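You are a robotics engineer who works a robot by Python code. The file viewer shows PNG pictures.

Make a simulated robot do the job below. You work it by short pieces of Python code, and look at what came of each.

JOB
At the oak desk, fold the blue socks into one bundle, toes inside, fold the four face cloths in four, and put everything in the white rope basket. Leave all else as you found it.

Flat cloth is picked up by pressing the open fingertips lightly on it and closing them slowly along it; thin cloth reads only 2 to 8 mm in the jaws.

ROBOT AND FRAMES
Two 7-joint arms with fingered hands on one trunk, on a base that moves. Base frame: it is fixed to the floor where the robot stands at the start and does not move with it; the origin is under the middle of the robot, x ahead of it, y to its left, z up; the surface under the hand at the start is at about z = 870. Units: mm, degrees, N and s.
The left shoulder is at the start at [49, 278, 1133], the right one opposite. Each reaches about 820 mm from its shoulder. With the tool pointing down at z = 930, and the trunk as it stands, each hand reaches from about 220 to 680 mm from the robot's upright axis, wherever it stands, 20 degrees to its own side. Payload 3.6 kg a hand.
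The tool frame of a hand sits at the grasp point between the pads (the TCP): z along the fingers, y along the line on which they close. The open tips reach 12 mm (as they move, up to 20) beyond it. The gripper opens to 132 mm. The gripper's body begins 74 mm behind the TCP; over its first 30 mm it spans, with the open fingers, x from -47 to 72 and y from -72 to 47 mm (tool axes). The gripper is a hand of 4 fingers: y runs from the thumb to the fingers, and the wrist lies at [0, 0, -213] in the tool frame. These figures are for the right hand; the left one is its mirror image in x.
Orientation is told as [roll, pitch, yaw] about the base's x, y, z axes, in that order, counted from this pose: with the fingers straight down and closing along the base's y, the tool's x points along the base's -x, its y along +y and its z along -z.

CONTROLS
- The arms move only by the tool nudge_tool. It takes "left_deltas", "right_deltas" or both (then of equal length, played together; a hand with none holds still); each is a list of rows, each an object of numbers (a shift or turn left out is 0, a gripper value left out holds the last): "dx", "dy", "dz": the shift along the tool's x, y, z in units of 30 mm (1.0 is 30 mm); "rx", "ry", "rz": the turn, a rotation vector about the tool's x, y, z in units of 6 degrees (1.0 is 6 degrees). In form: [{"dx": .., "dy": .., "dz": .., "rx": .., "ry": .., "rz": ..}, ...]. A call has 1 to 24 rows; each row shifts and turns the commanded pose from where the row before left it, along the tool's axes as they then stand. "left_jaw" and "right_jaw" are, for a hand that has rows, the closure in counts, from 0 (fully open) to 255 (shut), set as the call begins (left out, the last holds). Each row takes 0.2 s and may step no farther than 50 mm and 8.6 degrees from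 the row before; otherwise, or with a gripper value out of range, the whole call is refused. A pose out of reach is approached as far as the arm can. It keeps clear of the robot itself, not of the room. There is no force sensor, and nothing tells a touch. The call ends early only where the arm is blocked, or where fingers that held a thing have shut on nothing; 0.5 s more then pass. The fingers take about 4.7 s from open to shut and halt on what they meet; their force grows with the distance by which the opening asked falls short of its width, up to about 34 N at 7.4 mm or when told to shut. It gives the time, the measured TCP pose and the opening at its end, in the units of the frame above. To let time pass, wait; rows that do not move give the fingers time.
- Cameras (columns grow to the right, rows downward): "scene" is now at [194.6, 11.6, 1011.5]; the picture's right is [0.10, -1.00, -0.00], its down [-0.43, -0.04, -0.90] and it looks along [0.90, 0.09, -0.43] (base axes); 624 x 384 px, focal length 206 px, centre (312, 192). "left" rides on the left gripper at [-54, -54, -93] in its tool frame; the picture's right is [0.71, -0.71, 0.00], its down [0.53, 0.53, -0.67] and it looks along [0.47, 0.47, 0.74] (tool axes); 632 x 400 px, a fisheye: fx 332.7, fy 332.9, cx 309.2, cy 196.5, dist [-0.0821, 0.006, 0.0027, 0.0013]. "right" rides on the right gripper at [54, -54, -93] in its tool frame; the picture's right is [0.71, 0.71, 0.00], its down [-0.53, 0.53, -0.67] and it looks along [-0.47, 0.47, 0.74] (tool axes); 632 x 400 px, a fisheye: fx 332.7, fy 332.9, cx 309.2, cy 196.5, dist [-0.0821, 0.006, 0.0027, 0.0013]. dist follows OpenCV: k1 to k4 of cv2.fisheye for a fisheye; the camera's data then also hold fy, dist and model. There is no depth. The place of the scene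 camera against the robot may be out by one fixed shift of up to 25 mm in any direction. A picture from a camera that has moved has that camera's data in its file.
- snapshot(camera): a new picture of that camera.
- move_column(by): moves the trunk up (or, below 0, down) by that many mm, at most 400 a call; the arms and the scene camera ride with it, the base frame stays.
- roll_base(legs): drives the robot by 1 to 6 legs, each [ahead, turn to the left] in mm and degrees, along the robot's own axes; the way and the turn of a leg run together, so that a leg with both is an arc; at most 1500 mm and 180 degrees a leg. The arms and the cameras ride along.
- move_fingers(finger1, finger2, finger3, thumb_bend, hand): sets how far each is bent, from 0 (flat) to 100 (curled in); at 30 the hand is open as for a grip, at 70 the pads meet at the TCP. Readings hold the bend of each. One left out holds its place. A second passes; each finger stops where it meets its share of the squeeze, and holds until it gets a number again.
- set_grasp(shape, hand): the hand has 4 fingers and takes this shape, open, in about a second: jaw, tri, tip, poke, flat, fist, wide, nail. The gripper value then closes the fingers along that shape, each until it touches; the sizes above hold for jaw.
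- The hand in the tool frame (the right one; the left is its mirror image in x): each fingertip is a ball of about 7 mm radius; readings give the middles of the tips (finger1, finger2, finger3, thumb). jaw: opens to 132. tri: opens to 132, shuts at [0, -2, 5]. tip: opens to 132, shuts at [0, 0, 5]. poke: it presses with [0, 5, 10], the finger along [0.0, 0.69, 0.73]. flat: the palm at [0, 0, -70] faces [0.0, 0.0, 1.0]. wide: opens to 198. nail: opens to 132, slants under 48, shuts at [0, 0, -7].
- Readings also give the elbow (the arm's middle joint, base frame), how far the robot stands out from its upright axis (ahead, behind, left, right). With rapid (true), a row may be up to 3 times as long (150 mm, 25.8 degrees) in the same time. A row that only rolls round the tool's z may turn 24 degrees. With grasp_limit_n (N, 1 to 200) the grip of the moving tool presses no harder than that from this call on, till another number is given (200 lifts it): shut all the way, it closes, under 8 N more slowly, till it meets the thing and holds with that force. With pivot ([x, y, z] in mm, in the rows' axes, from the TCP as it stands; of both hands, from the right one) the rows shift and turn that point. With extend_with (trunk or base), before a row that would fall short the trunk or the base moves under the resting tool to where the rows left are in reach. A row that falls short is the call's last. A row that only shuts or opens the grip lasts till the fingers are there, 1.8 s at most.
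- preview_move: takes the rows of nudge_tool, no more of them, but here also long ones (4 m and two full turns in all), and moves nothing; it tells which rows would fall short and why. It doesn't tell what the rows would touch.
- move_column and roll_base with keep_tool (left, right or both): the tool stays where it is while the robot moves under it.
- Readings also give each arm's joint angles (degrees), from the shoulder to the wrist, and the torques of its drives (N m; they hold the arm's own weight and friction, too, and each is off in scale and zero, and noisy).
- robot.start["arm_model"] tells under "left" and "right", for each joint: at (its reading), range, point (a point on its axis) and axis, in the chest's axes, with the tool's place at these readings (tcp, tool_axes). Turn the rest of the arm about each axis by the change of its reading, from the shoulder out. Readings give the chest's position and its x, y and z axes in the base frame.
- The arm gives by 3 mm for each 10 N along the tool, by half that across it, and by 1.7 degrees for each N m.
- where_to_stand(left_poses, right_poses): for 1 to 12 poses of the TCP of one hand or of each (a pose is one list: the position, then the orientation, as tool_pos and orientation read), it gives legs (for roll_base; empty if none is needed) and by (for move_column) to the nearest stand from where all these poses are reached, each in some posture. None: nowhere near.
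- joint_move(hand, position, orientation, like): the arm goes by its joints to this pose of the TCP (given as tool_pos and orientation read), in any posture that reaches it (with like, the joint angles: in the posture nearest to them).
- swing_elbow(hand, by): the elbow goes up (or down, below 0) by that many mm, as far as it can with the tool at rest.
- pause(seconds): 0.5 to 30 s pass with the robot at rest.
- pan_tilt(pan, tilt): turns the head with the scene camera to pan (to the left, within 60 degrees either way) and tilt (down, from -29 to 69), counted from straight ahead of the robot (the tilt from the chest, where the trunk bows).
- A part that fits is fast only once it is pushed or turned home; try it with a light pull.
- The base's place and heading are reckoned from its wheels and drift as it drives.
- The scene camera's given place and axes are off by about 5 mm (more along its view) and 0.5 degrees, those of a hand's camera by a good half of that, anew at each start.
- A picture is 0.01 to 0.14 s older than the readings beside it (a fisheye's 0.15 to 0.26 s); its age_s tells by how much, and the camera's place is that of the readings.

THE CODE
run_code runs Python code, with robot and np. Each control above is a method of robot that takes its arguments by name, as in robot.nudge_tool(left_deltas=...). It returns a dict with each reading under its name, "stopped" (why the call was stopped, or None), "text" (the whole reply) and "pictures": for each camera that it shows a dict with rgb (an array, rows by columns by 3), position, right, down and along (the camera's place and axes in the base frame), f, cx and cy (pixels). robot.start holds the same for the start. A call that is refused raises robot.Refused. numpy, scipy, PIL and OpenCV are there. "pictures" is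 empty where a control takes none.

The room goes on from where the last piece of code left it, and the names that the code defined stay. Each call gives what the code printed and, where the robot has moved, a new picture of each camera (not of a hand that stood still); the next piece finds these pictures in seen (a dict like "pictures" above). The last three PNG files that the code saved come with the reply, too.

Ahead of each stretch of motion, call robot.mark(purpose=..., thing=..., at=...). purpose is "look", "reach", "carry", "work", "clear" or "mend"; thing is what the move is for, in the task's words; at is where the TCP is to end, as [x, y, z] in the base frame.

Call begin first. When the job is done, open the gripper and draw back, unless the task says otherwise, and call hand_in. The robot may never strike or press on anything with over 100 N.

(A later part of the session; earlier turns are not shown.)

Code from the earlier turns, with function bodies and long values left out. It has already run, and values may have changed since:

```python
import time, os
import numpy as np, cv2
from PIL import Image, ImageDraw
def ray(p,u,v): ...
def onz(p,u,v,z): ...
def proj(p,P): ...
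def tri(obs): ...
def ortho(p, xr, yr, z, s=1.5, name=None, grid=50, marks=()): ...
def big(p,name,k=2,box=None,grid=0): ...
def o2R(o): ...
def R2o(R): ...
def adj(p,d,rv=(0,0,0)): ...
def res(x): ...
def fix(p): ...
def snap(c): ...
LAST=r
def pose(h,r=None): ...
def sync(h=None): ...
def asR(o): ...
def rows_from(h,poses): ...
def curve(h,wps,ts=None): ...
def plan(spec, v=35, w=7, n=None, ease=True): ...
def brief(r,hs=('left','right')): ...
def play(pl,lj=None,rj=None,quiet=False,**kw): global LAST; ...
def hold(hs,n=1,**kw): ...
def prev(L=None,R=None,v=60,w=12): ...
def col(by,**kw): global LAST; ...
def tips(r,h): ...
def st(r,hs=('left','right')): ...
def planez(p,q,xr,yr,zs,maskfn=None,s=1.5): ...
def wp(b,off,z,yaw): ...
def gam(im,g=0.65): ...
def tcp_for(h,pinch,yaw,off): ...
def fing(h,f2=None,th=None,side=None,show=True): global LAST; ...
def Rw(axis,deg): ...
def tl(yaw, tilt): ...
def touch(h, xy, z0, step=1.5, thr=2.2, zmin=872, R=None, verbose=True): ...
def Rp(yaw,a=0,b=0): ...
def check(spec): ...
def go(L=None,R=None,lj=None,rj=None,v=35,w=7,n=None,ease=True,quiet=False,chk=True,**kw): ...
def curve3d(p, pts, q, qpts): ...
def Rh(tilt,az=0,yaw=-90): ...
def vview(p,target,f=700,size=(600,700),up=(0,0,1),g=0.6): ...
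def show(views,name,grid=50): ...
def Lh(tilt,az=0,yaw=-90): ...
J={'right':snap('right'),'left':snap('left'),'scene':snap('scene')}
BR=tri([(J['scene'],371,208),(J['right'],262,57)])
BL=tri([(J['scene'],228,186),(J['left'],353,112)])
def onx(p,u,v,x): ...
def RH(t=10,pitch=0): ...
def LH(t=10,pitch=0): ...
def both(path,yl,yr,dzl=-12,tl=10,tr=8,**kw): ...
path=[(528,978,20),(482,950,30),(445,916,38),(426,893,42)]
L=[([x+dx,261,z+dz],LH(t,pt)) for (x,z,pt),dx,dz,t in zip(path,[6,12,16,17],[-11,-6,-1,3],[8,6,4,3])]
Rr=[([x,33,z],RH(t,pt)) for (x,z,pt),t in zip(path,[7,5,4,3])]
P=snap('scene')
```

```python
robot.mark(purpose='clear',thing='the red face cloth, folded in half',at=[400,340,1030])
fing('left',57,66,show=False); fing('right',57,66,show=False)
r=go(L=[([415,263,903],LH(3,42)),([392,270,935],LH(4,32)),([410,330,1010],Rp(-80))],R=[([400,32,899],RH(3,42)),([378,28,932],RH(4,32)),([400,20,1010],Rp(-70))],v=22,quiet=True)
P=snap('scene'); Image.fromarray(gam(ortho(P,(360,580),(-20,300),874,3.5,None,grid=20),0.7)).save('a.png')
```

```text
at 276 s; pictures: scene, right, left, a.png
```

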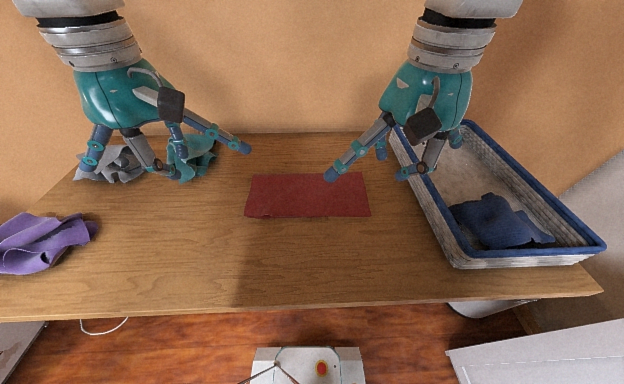

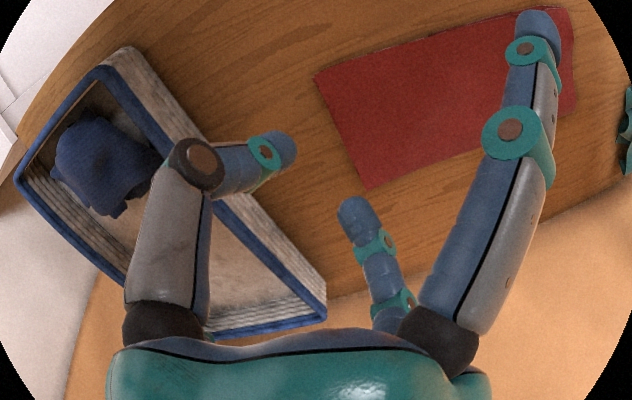

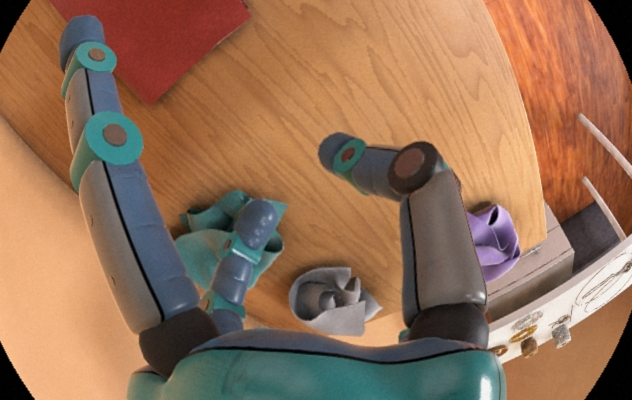

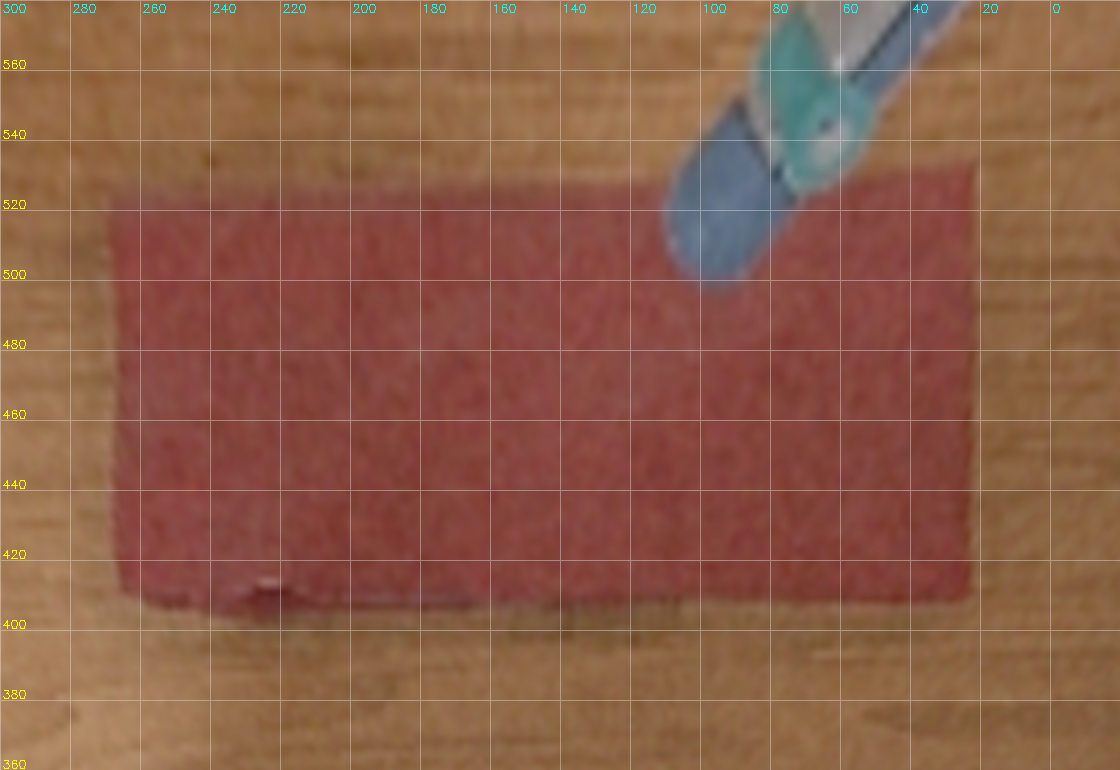

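```python
sync()
robot.mark(purpose='reach',thing='the middle line of the red face cloth',at=[468,145,880])
r=go(R=[([440,90,990],Rp(-35)),([468,143,935],Rp(1))],L=[([430,390,1030],Rp(-70)),([445,430,1050],Rp(-60))],rj=165,v=25,w=8,quiet=True)
p=snap('right'); Image.fromarray(gam(ortho(p,(380,560),(0,290),872,3.5,None,grid=20,marks=list(tips(LAST,'right'))),0.7)).save('a.png'); print(tips(LAST,'right'))
```

```text
[[370.3 140.9 943.2]
 [466.9 174.  928.1]
 [562.3 145.6 942.6]
 [468.1 113.2 929. ]]
at 278 s; pictures: scene, right, left, a.png
```

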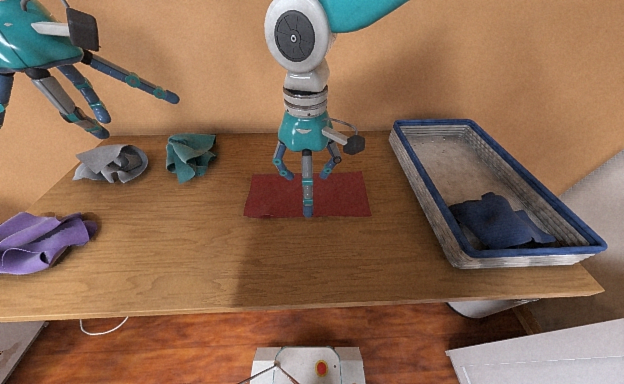

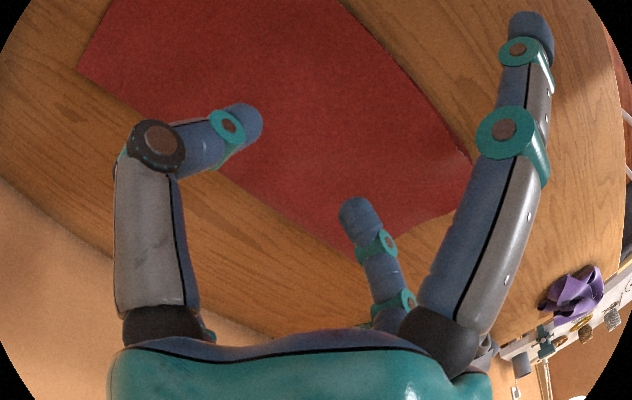

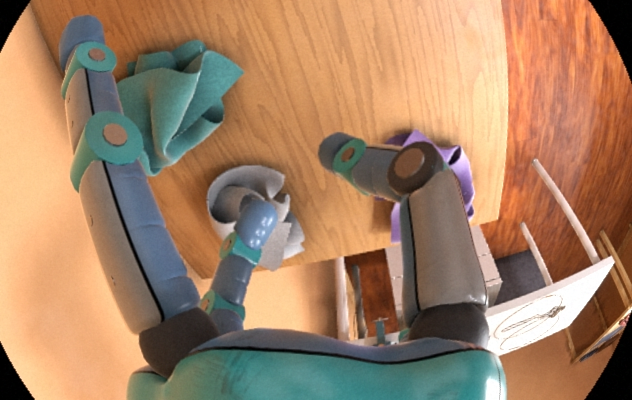

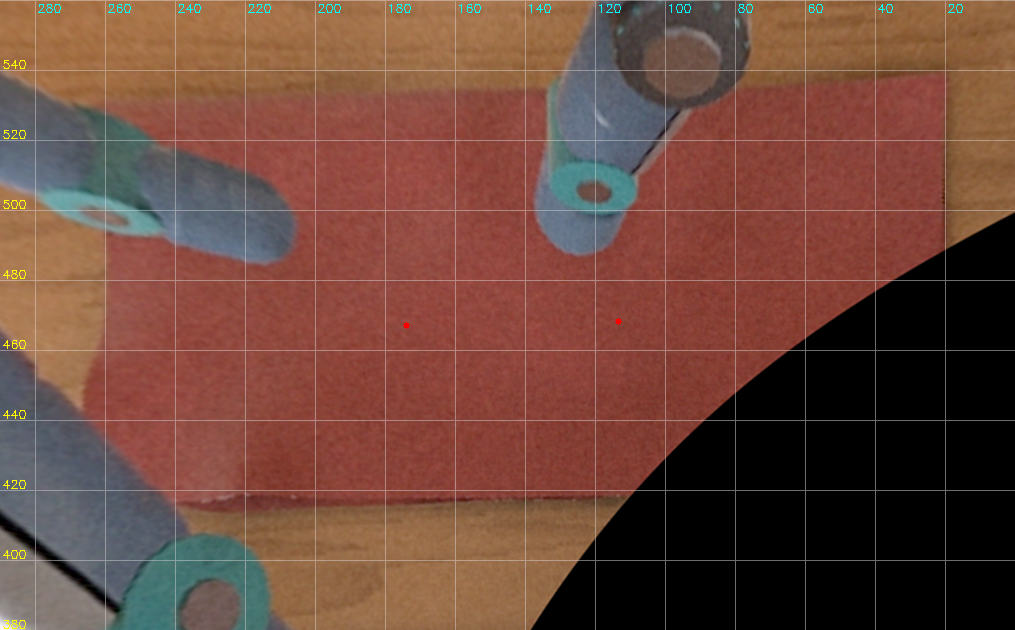

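```python
sync('right')
r=go(R=[([474,140,895],Rp(1.5)),([474,140,879],Rp(1.5))],v=12,quiet=True); st(r,['right'])
if r['right_tool_pos'][2]-879<2: r=touch('right',[474,140],877.5)
robot.mark(purpose='work',thing='pinch the middle line of the red face cloth',at=[474,140,880])
fing('right',76,76,0)
```

```text
right cmd z 879.0 meas [474.2 140.5 881.5] ori [-0.1  0.   1.2] open 46.6 tips [ 0.4 29.2  5.7] [  0.1 -30.    4.7] tq [11.67, 1.67, 2.52, -0.92, -0.13, 0.14, 0.08]
t 281.0 right open 84.6 bend [0.0, 68.0, 0.0, 71.0] tips [[99.3, 0.9, -12.3], [-0.5, 11.2, 4.0], [-98.2, 0.0, -10.5], [-0.1, -2.7, 3.5]] pos [474.3, 141.4, 880.9] None
at 281 s; pictures: scene, right
```

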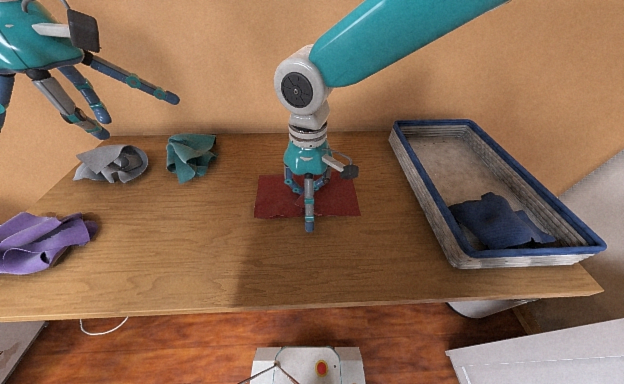

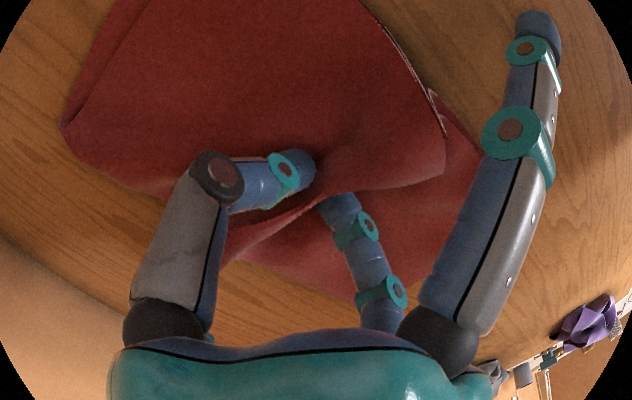

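```python
robot.mark(purpose='work',thing='fold the red face cloth in four',at=[474,140,1020])
r=go(R=[([474,140,920],Rp(1.5)),([474,136,1020],Rp(1.5))],v=18,quiet=True); st(r,['right'])
P=snap('scene'); Image.fromarray(gam(big(P,None,6,box=(230,70,390,230)),0.6)).save('a.png')
```

```text
right cmd z 1020.0 meas [ 473.6  135.9 1020.5] ori [-0.1  0.1  1.1] open 84.8 tips [-0.5  9.7  5.4] [ 0.6 -4.8  3.9] tq [13.56, 3.56, 4.93, -1.44, 0.01, -0.16, -0.03]
at 284 s; pictures: scene, right, a.png
```

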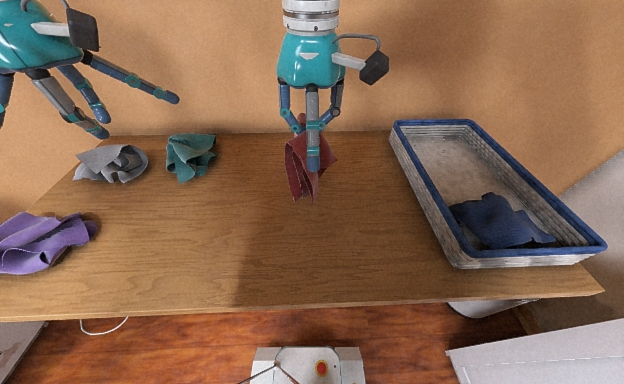

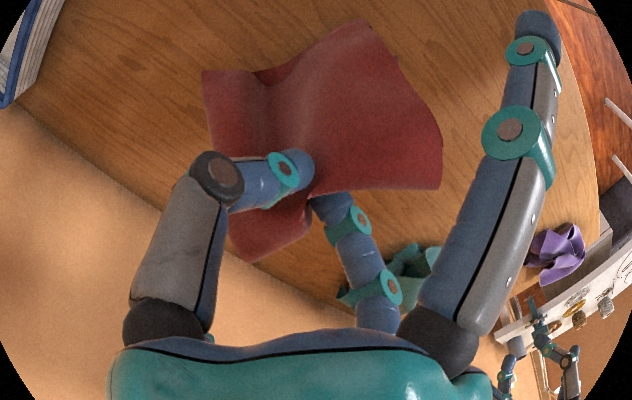

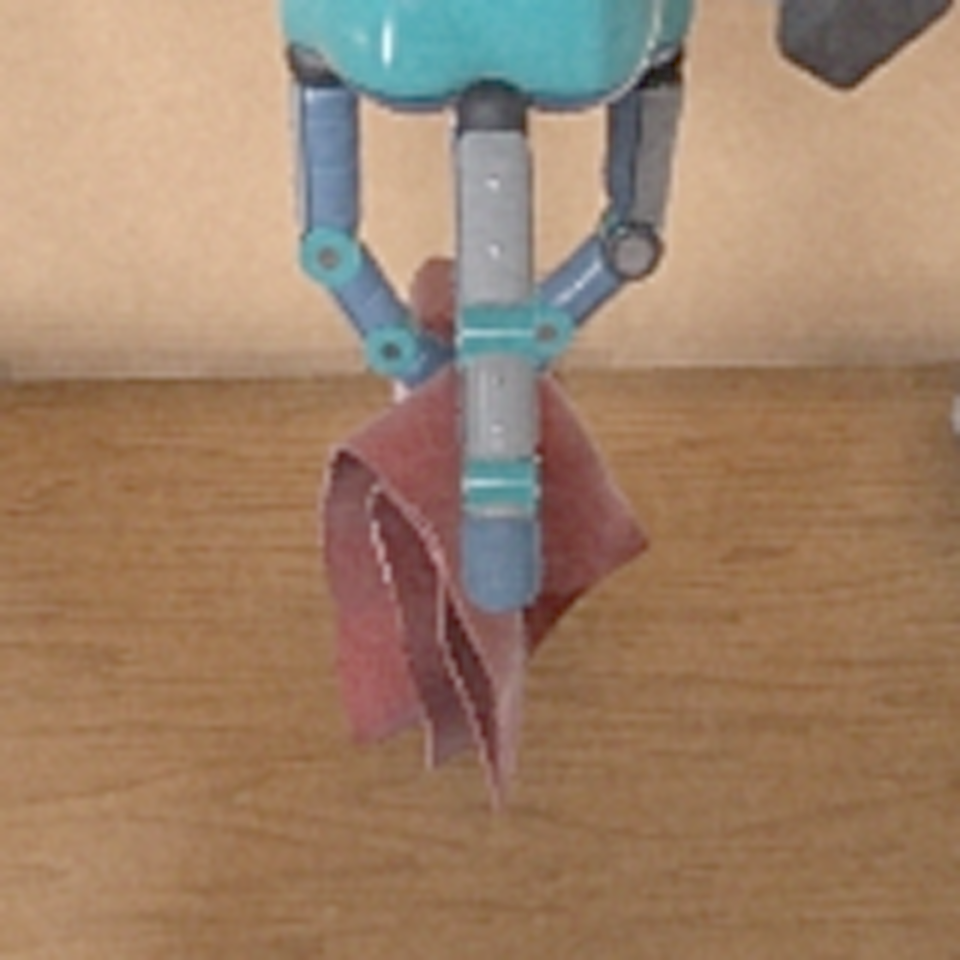

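```python
def RB(pitch,yaw=91.5): return Rw([0,1,0],-pitch)@o2R([0,0,yaw])
robot.mark(purpose='carry',thing='the red face cloth to the basket',at=[505,-187,897])
Rr=[([490,60,1060],Rp(25)),([560,-100,1065],RB(5,65)),([615,-183,1040],RB(14))]
prev(R=Rr+[([618,-184,1005],RB(15)),([590,-185,968],RB(18)),([545,-186,925],RB(25)),([500,-187,897],RB(32))])
r=go(R=Rr,v=26,w=7)
P=snap('scene'); p=snap('right')
show([vview(P,[615,-183,970],1200,(600,600)),vview(p,[600,-183,930],330,(700,600),up=(1,0,0))],'a.png')
```

```text
every row is in reach
right fingertips at the last pose, as now bent (base frame): [[495.0, -286.0, 910.0], [494.0, -187.0, 889.0], [492.0, -89.0, 906.0], [505.0, -187.0, 898.0]]
t=288.6 stopped=None
 right pos [ 614.2 -183.9 1041.2] ori [-14.4   0.2  91.2] open 84.8 | cmd-meas [ 0.8  0.9 -1.2] | q [  81.   56.  -99.   77.   91.  -52. -142.]
at 290 s; pictures: scene, right, a.png
```

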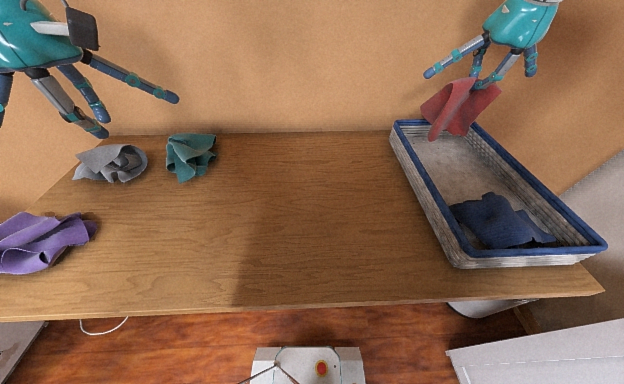

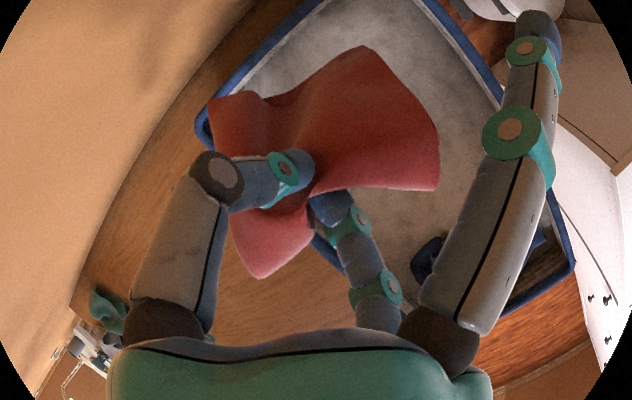

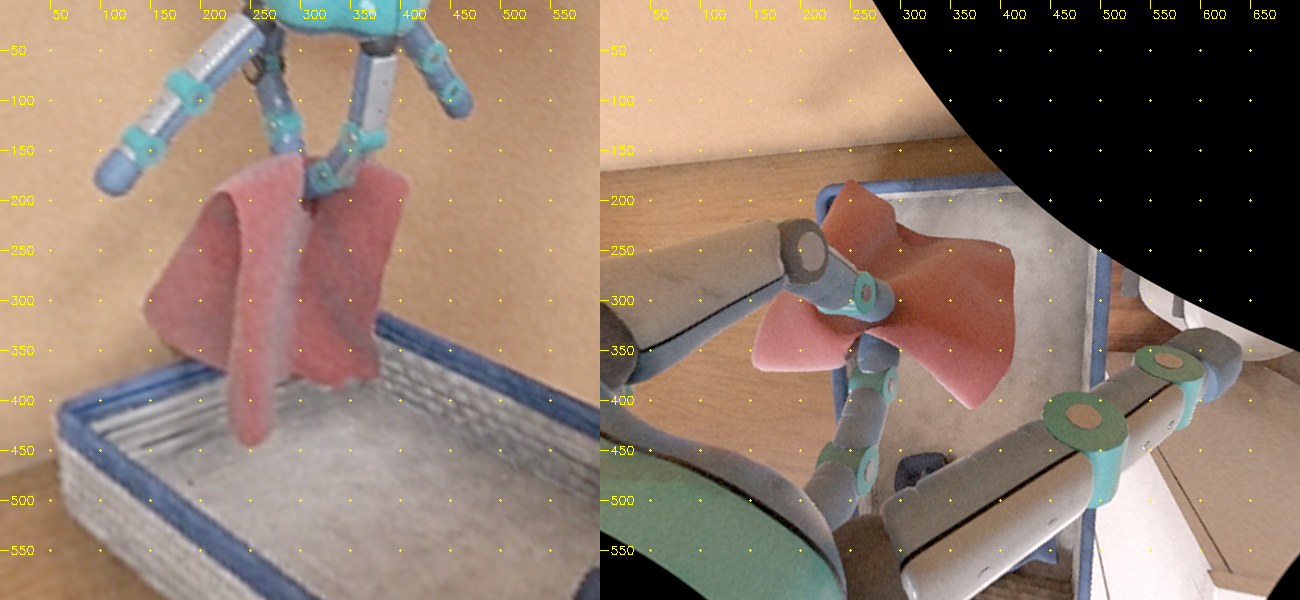

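```python
sync('right')
fing('right',None,None,27)
r=go(R=[([616,-186,1012],RB(14)),([592,-186,975],RB(16)),([548,-187,935],RB(24)),([505,-188,905],RB(32))],v=13,quiet=True); st(r,['right'])
P=snap('scene'); p=snap('right')
show([vview(P,[560,-185,890],1300,(700,600)),vview(p,[560,-183,880],330,(700,600),up=(1,0,0))],'a.png')
```

```text
t 290.6 right open 61.3 bend [27.0, 68.0, 27.0, 69.0] tips [[76.0, 0.1, 4.4], [-0.5, 9.7, 5.4], [-76.2, 0.1, 4.2], [0.6, -4.8, 3.9]] pos [614.2, -183.7, 1041.2] None
  right cmd z 905.0 meas [ 503.8 -188.3  905.1] ori [-31.5   1.1  91.2] open 61.2 tips [-0.5  9.7  5.4] [ 0.6 -4.8  3.9] tq [9.7, 5.17, 4.02, 0.06, -0.39, -0.02, 0.08]
at 295 s; pictures: scene, right, a.png
```

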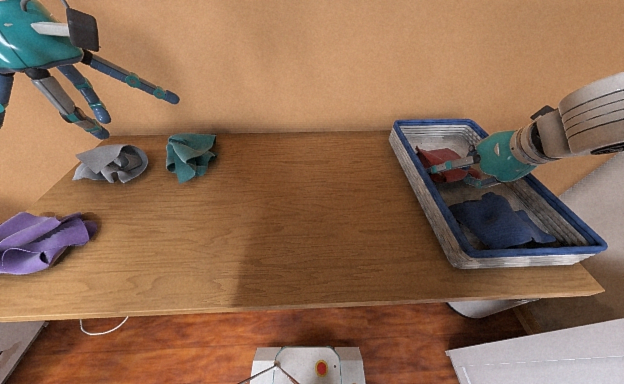

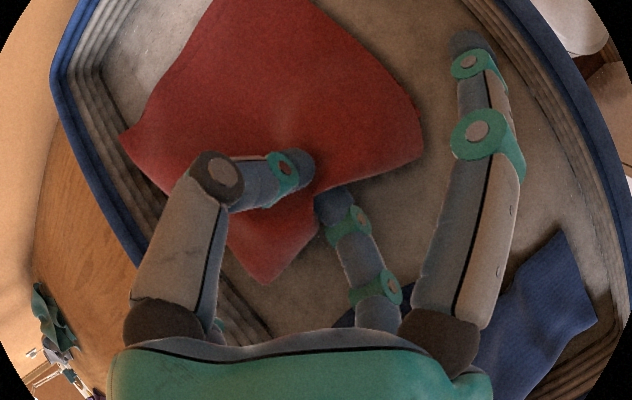

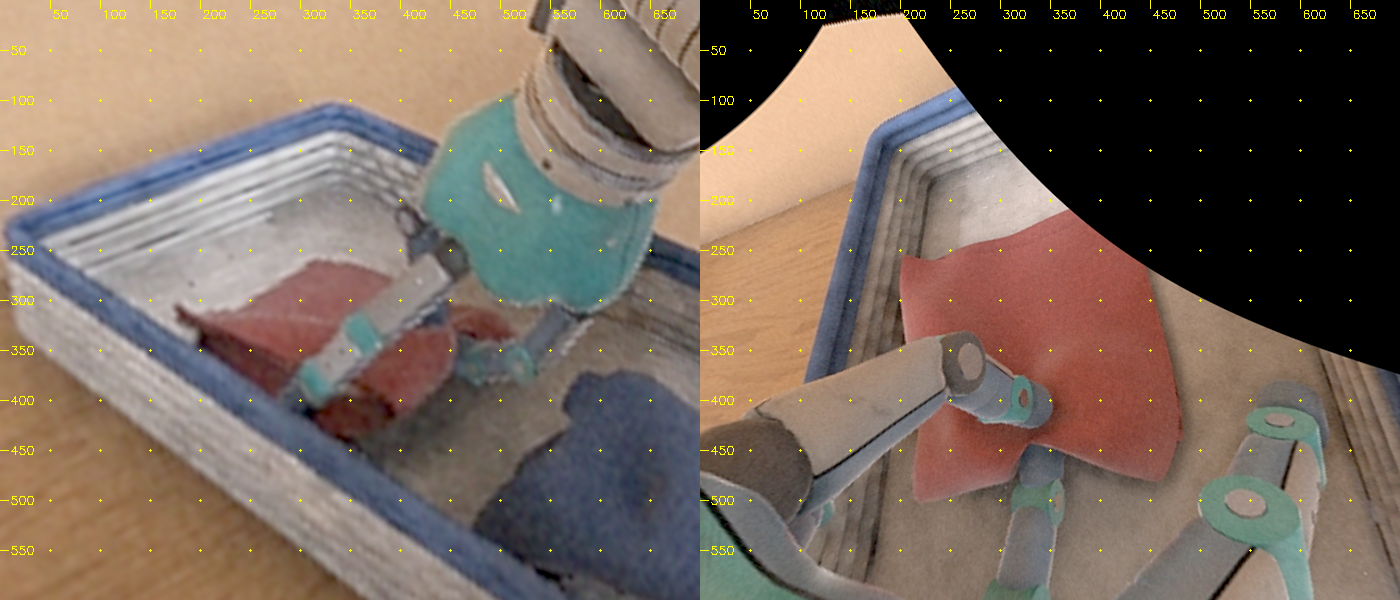

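```python
r=go(R=[([499,-188,898],RB(32))],quiet=True); st(r,['right'])
robot.mark(purpose='clear',thing='the red face cloth',at=[470,-150,1030])
fing('right',63,58,show=False)
r=go(R=[([478,-188,908],RB(30)),([468,-186,950],RB(20)),([470,-175,1010],RB(0,70))],v=20,quiet=True)
P=snap('scene'); p=snap('right')
show([vview(P,[560,-185,890],1300,(700,600)),vview(p,[560,-183,880],600,(700,600),up=(1,0,0))],'a.png')
```

```text
right cmd z 898.0 meas [ 498.4 -188.5  899.2] ori [-31.5   1.1  91.2] open 61.2 tips [-0.5  9.7  5.4] [ 0.6 -4.8  3.9] tq [9.37, 4.93, 3.92, 0.14, -0.3, -0.03, 0.04]
at 299 s; pictures: scene, right, a.png
```

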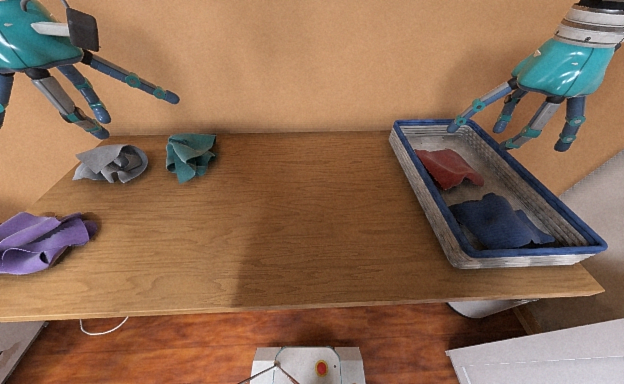

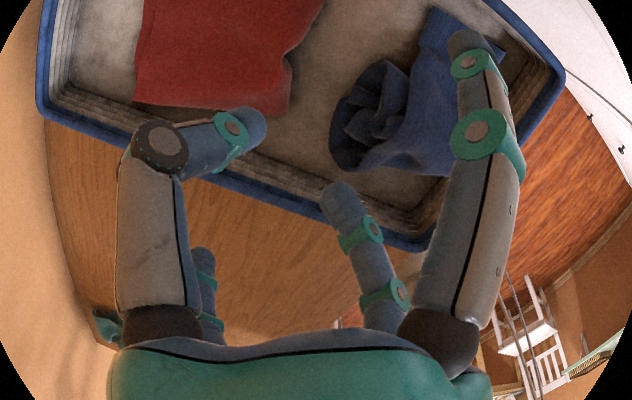

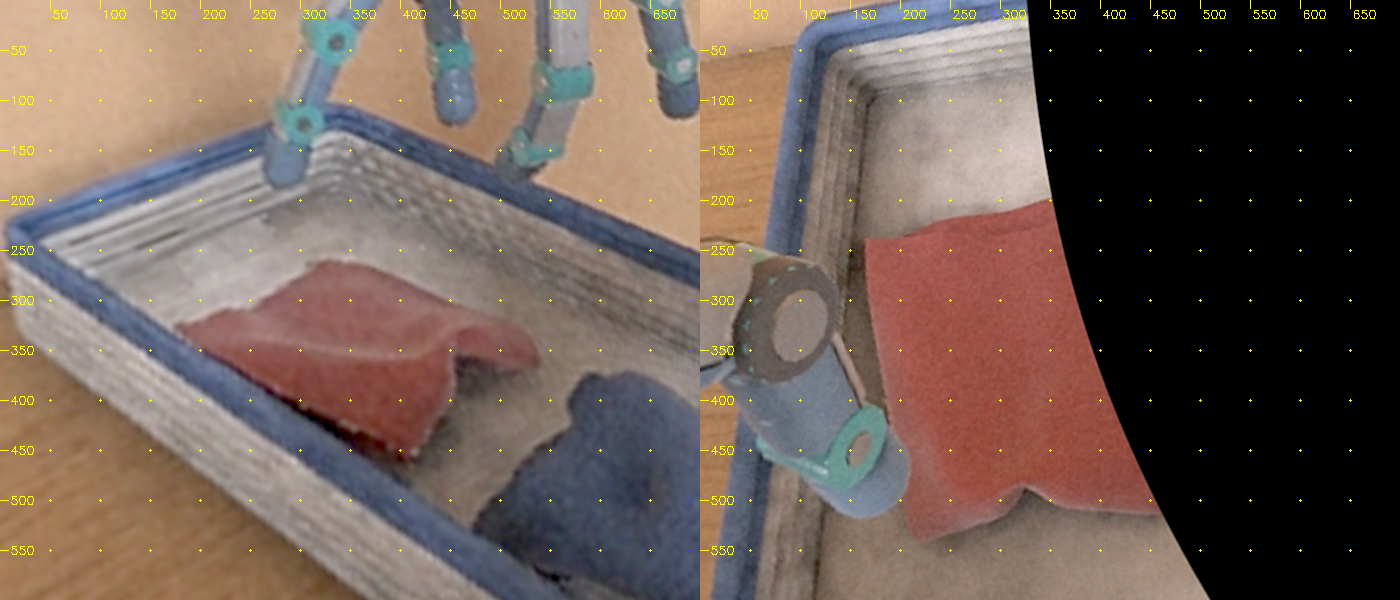

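```python
K={'scene':P,'right':p}
Image.fromarray(gam(big(p,None,5,box=(310,0,520,190),grid=20),0.45)).save('a.png')
a=gam(ortho(P,(450,640),(-280,-90),885,3.5,None,grid=20),0.6); b=gam(ortho(p,(450,640),(-280,-90),885,3.5,None,grid=20),0.6)
Image.fromarray(np.hstack([a,b])).save('b.png')
V=[vview(P,[560,-185,890],1300,(700,600)),vview(p,[560,-183,880],600,(700,600),up=(1,0,0))]
print('near-left',tri([(V[0],413,461),(V[1],220,541)]),'notch',tri([(V[0],455,340),(V[1],325,488)]),'far-left',tri([(V[0],178,326),(V[1],165,238)]))
```

```text
near-left (array([ 467.4, -134.4,  882.3]), [2.2, 2.2]) notch (array([ 490.3, -181.2,  905.3]), [0.1, 0.1]) far-left (array([ 586. , -109.5,  896.3]), [1.4, 1.4])
at 299 s; pictures: a.png, b.png
```

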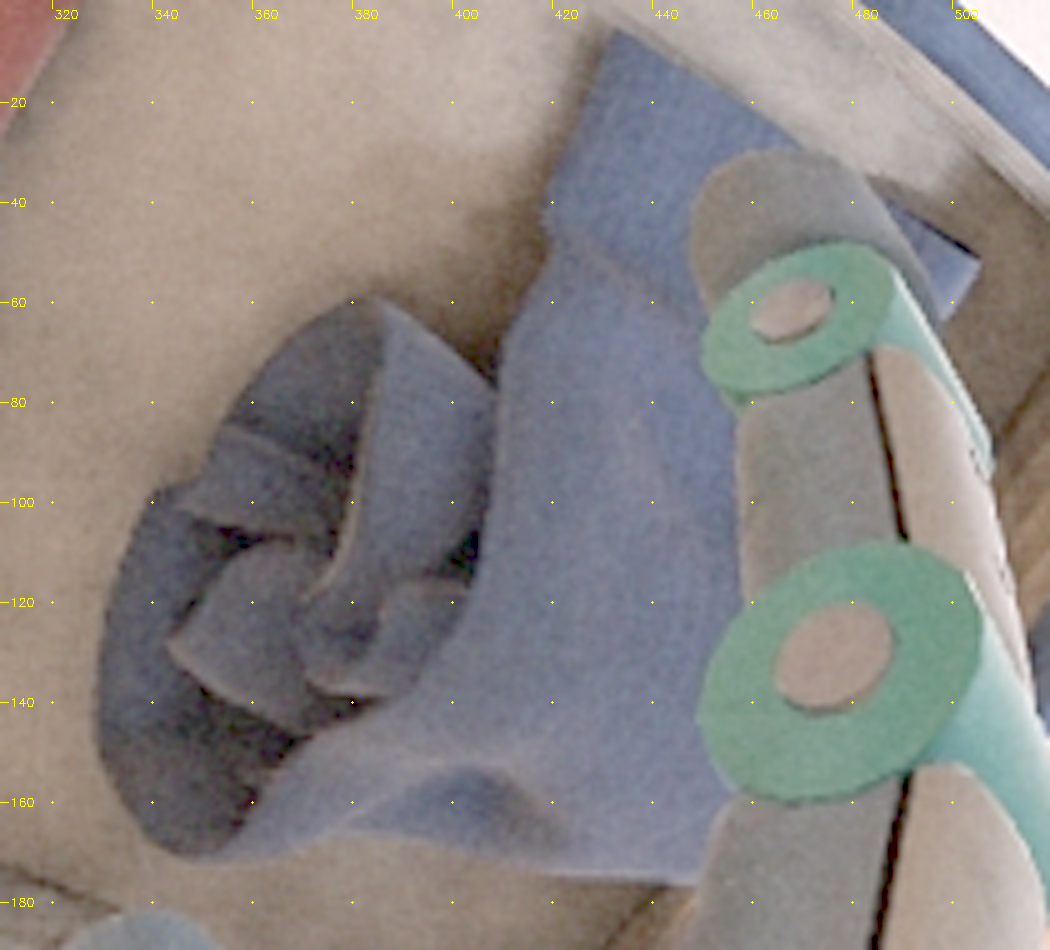

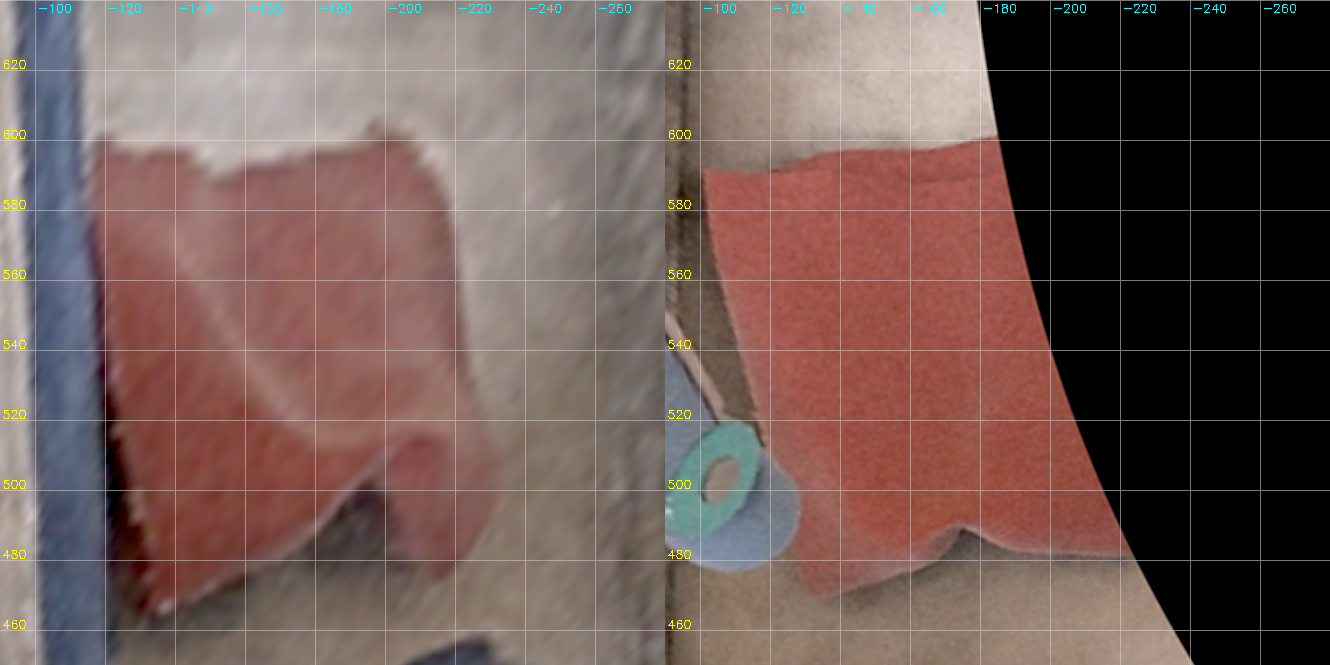

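```python
sync('right')
robot.mark(purpose='mend',thing='the red face cloth, whose lower half curled under',at=[505,-181,900])
fing('right',62,58,show=False)
r=go(R=[([462,-181,950],RB(25,95)),([470,-181,905],RB(38,97))],v=18,quiet=True)
p=snap('right'); print(tips(LAST,'right'))
Image.fromarray(gam(big(p,None,3,box=(130,0,520,290),grid=20),0.5)).save('a.png')
```

```text
[[ 478.9 -256.6  907.7]
 [ 455.8 -183.1  889.4]
 [ 463.7 -105.6  896.4]
 [ 493.7 -177.8  918.8]]
at 302 s; pictures: scene, right, a.png
```

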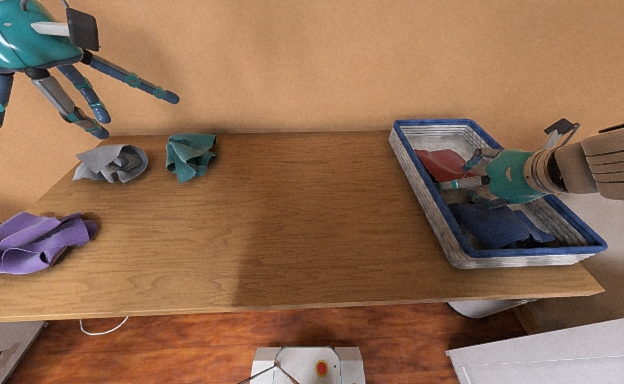

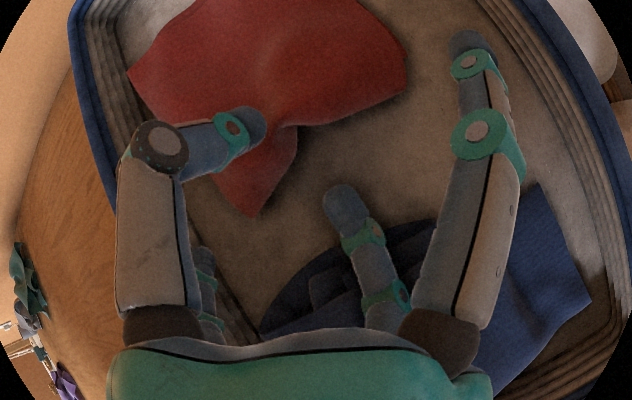

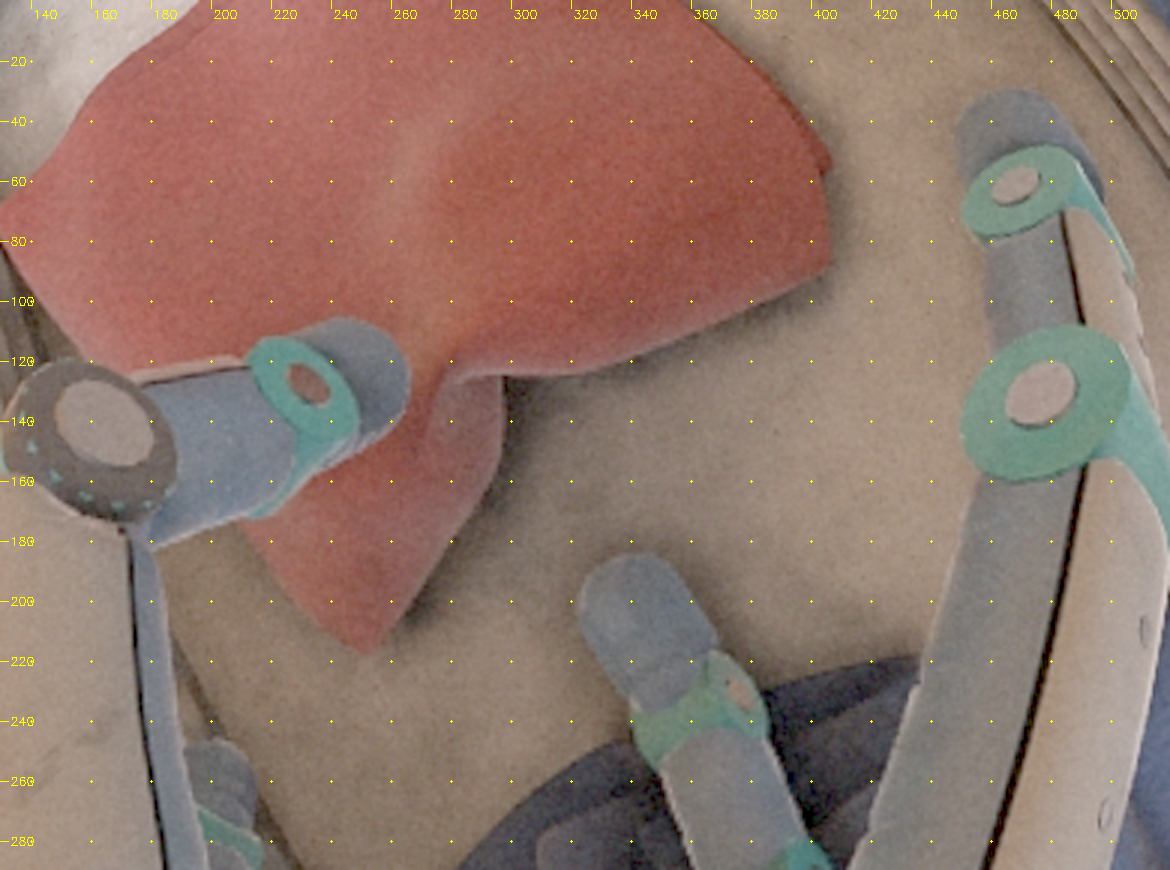

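```python
r=go(R=[([506,-181,901],RB(38,96))],v=10,quiet=True); st(r,['right'])
fing('right',76,76)
```

```text
right cmd z 901.0 meas [ 505.9 -181.4  900.5] ori [-37.6   3.9  95.2] open 66.1 tips [-0.6 20.2  4.8] [  0.1 -28.    4.8] tq [9.67, 5.51, 3.75, 0.3, -0.35, -0.15, 0.05]
t 308.3 right open 61.3 bend [27.0, 70.0, 27.0, 68.0] tips [[76.0, 0.1, 4.4], [0.3, 8.0, 3.4], [-76.2, 0.1, 4.2], [-0.5, -7.2, 4.1]] pos [505.7, -181.5, 900.5] None
at 308 s; pictures: scene, right
```

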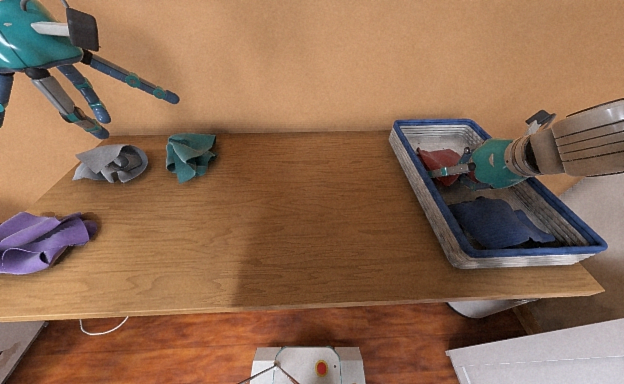

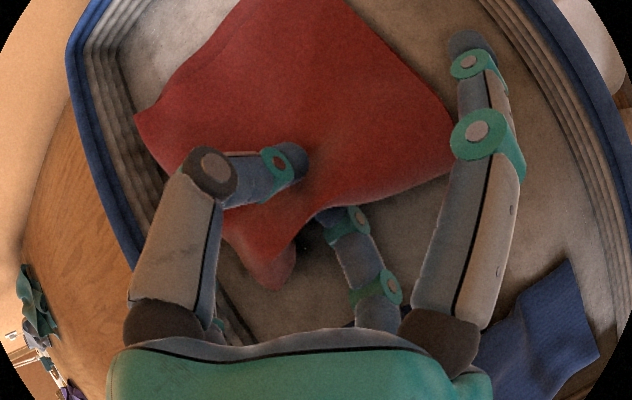

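```python
r=go(R=[([520,-181,950],RB(42,94)),([545,-170,1045],RB(50,92)),([560,-30,1060],RB(50,90)),([570,100,1025],RB(50,90))],v=24,quiet=True); brief(r,['right'])
P=snap('scene'); p=snap('right')
show([vview(P,[585,100,970],1300,(600,600)),vview(P,[385,-185,890],1300,(700,600))],'a.png')
```

```text
t=313.7 stopped=None
 right pos [ 569.7   99.2 1024.9] ori [-49.8   0.   90.3] open 61.5 | cmd-meas [0.3 0.8 0.1] | q [ 70.  25. -90.  94.  19. -76. -78.]
at 314 s; pictures: scene, right, a.png
```

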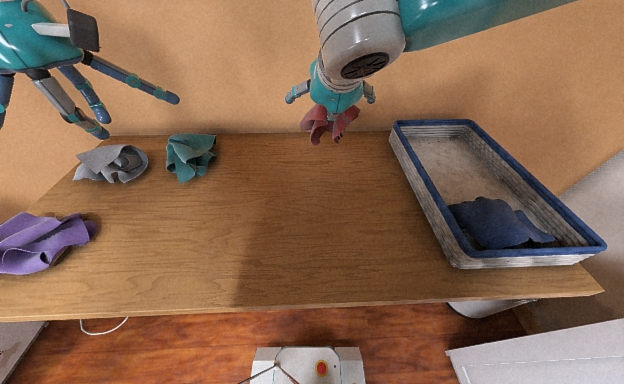

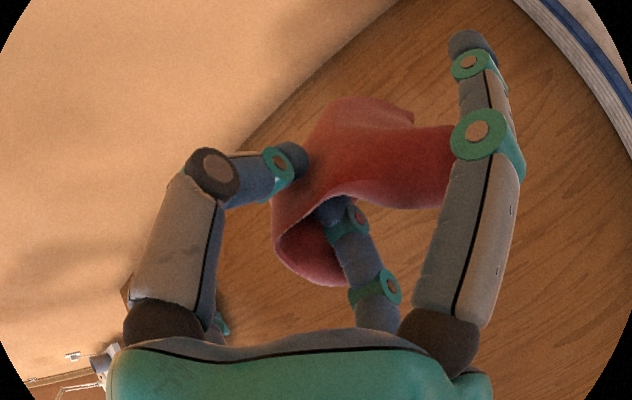

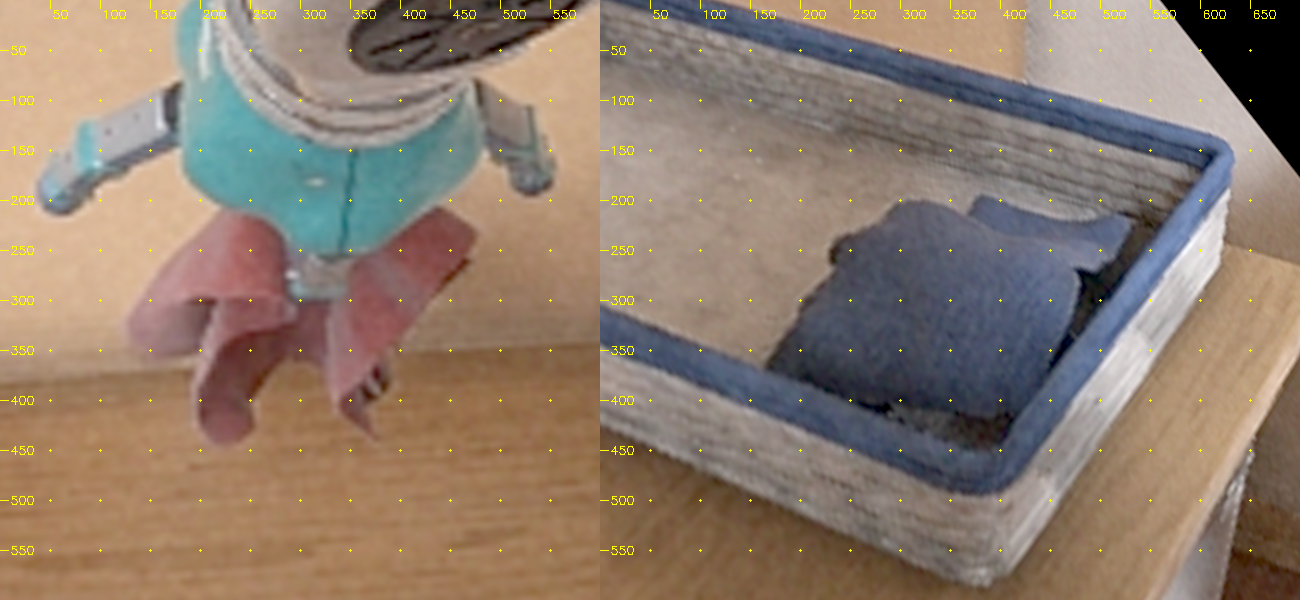

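```python
r=go(R=[([500,110,1025],RB(-8,90))],v=20,w=7,quiet=True); brief(r,['right'])
time.sleep(0.5)
P=snap('scene'); p=snap('right')
show([vview(P,[500,110,970],1300,(600,600)),vview(p,[500,110,960],450,(700,600),up=(1,0,0))],'a.png')
```

```text
t=316.6 stopped=None
 right pos [ 499.4  109.5 1025.2] ori [ 8.2  0.2 90.2] open 61.3 | cmd-meas [ 0.6  0.5 -0.2] | q [  74.   18.  -74.   68.   84.  -86. -118.]
at 318 s; pictures: scene, right, a.png
```

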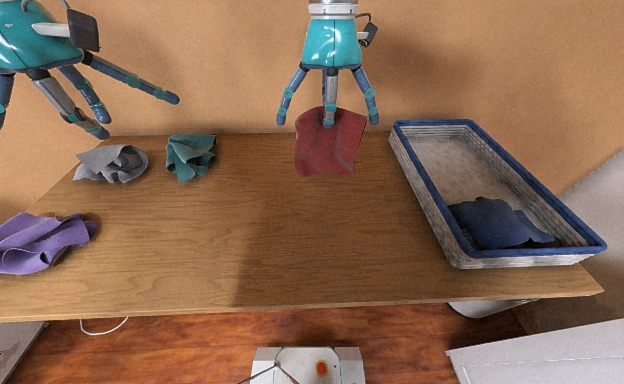

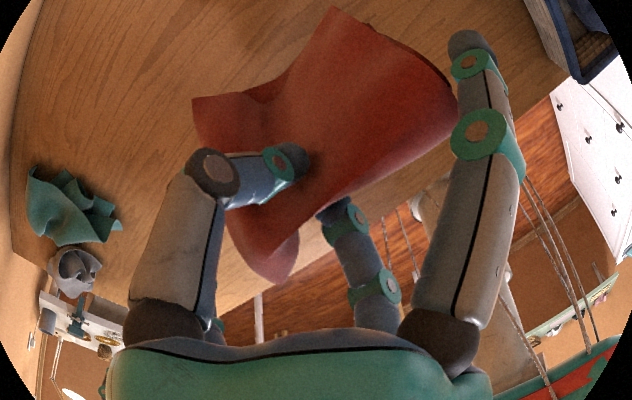

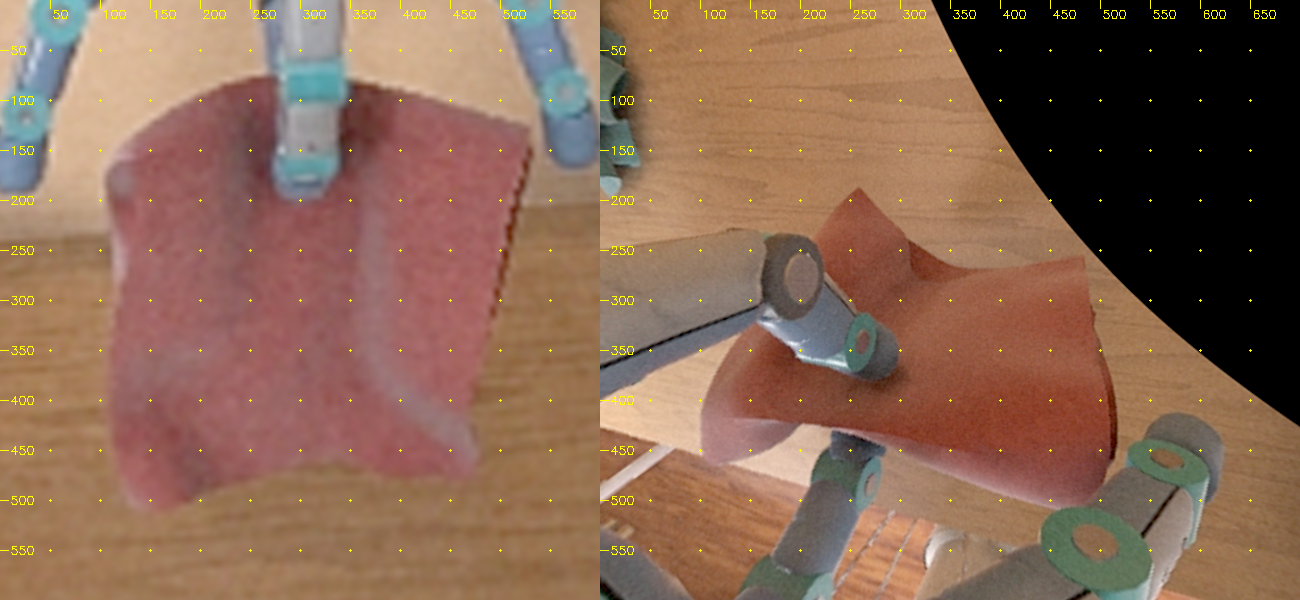

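```python
def RY(tilt,yaw=1.5): return Rw([1,0,0],tilt)@o2R([0,0,yaw])   # fingers lean toward +y
sync('right')
r=go(R=[([530,160,1025],RY(0,45)),([548,190,1008],RY(0))],v=18,w=8,quiet=True)
fing('right',None,None,0,show=False)
r=go(R=[([525,165,972],RY(3)),([492,122,932],RY(8)),([470,60,908],RY(12))],v=12,quiet=True); brief(r,['right'])
P=snap('scene'); p=snap('right')
show([vview(P,[480,110,885],1300,(700,600)),vview(p,[480,110,880],450,(700,600),up=(1,0,0))],'a.png')
```

```text
t=326.1 stopped=None
 right pos [470.5  60.5 907.5] ori [11.9 -0.2  1.3] open 85.0 | cmd-meas [-0.5 -0.5  0.5] | q [ 55.  30. -76.  82.  69. -64. -30.]
at 326 s; pictures: scene, right, a.png
```

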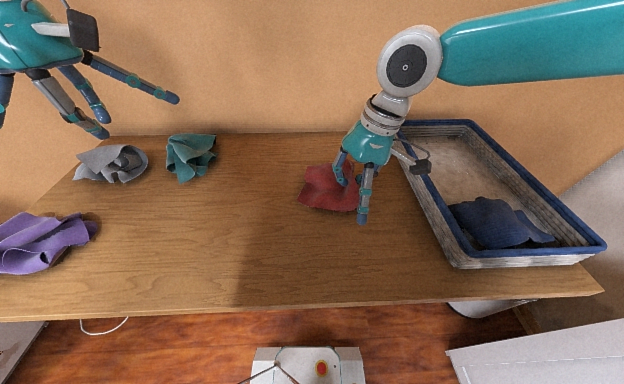

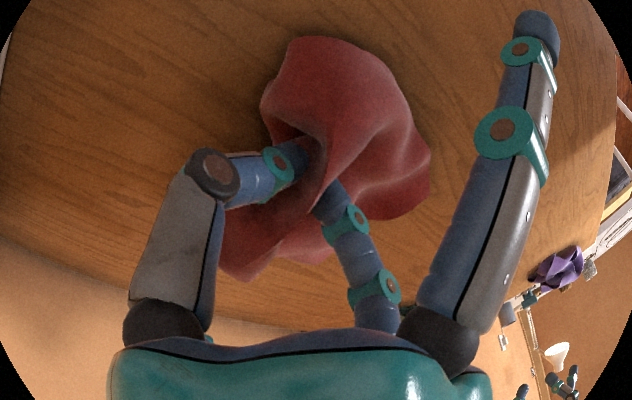

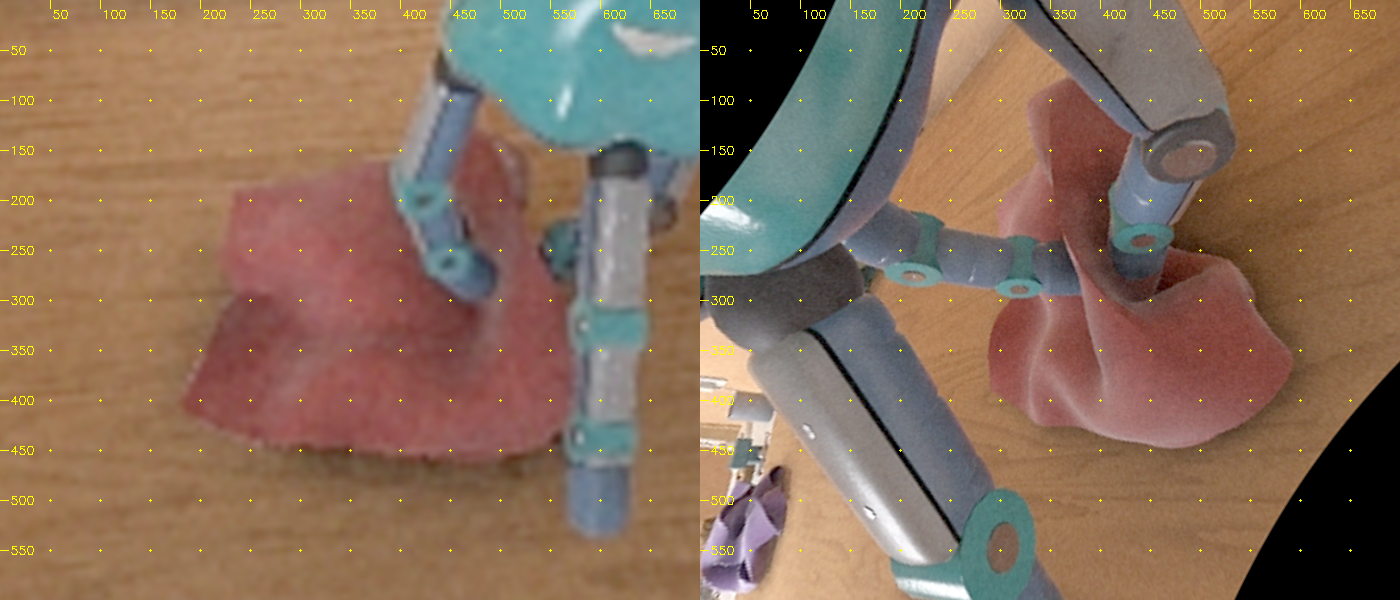

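```python
ps=snap('scene'); pr=snap('right'); pl=snap('left')
big(ps,'s.png',2)
big(pr,'r.png',2)
big(pl,'l.png',2)
```

```text
at 326 s; pictures: s.png, r.png, l.png
```

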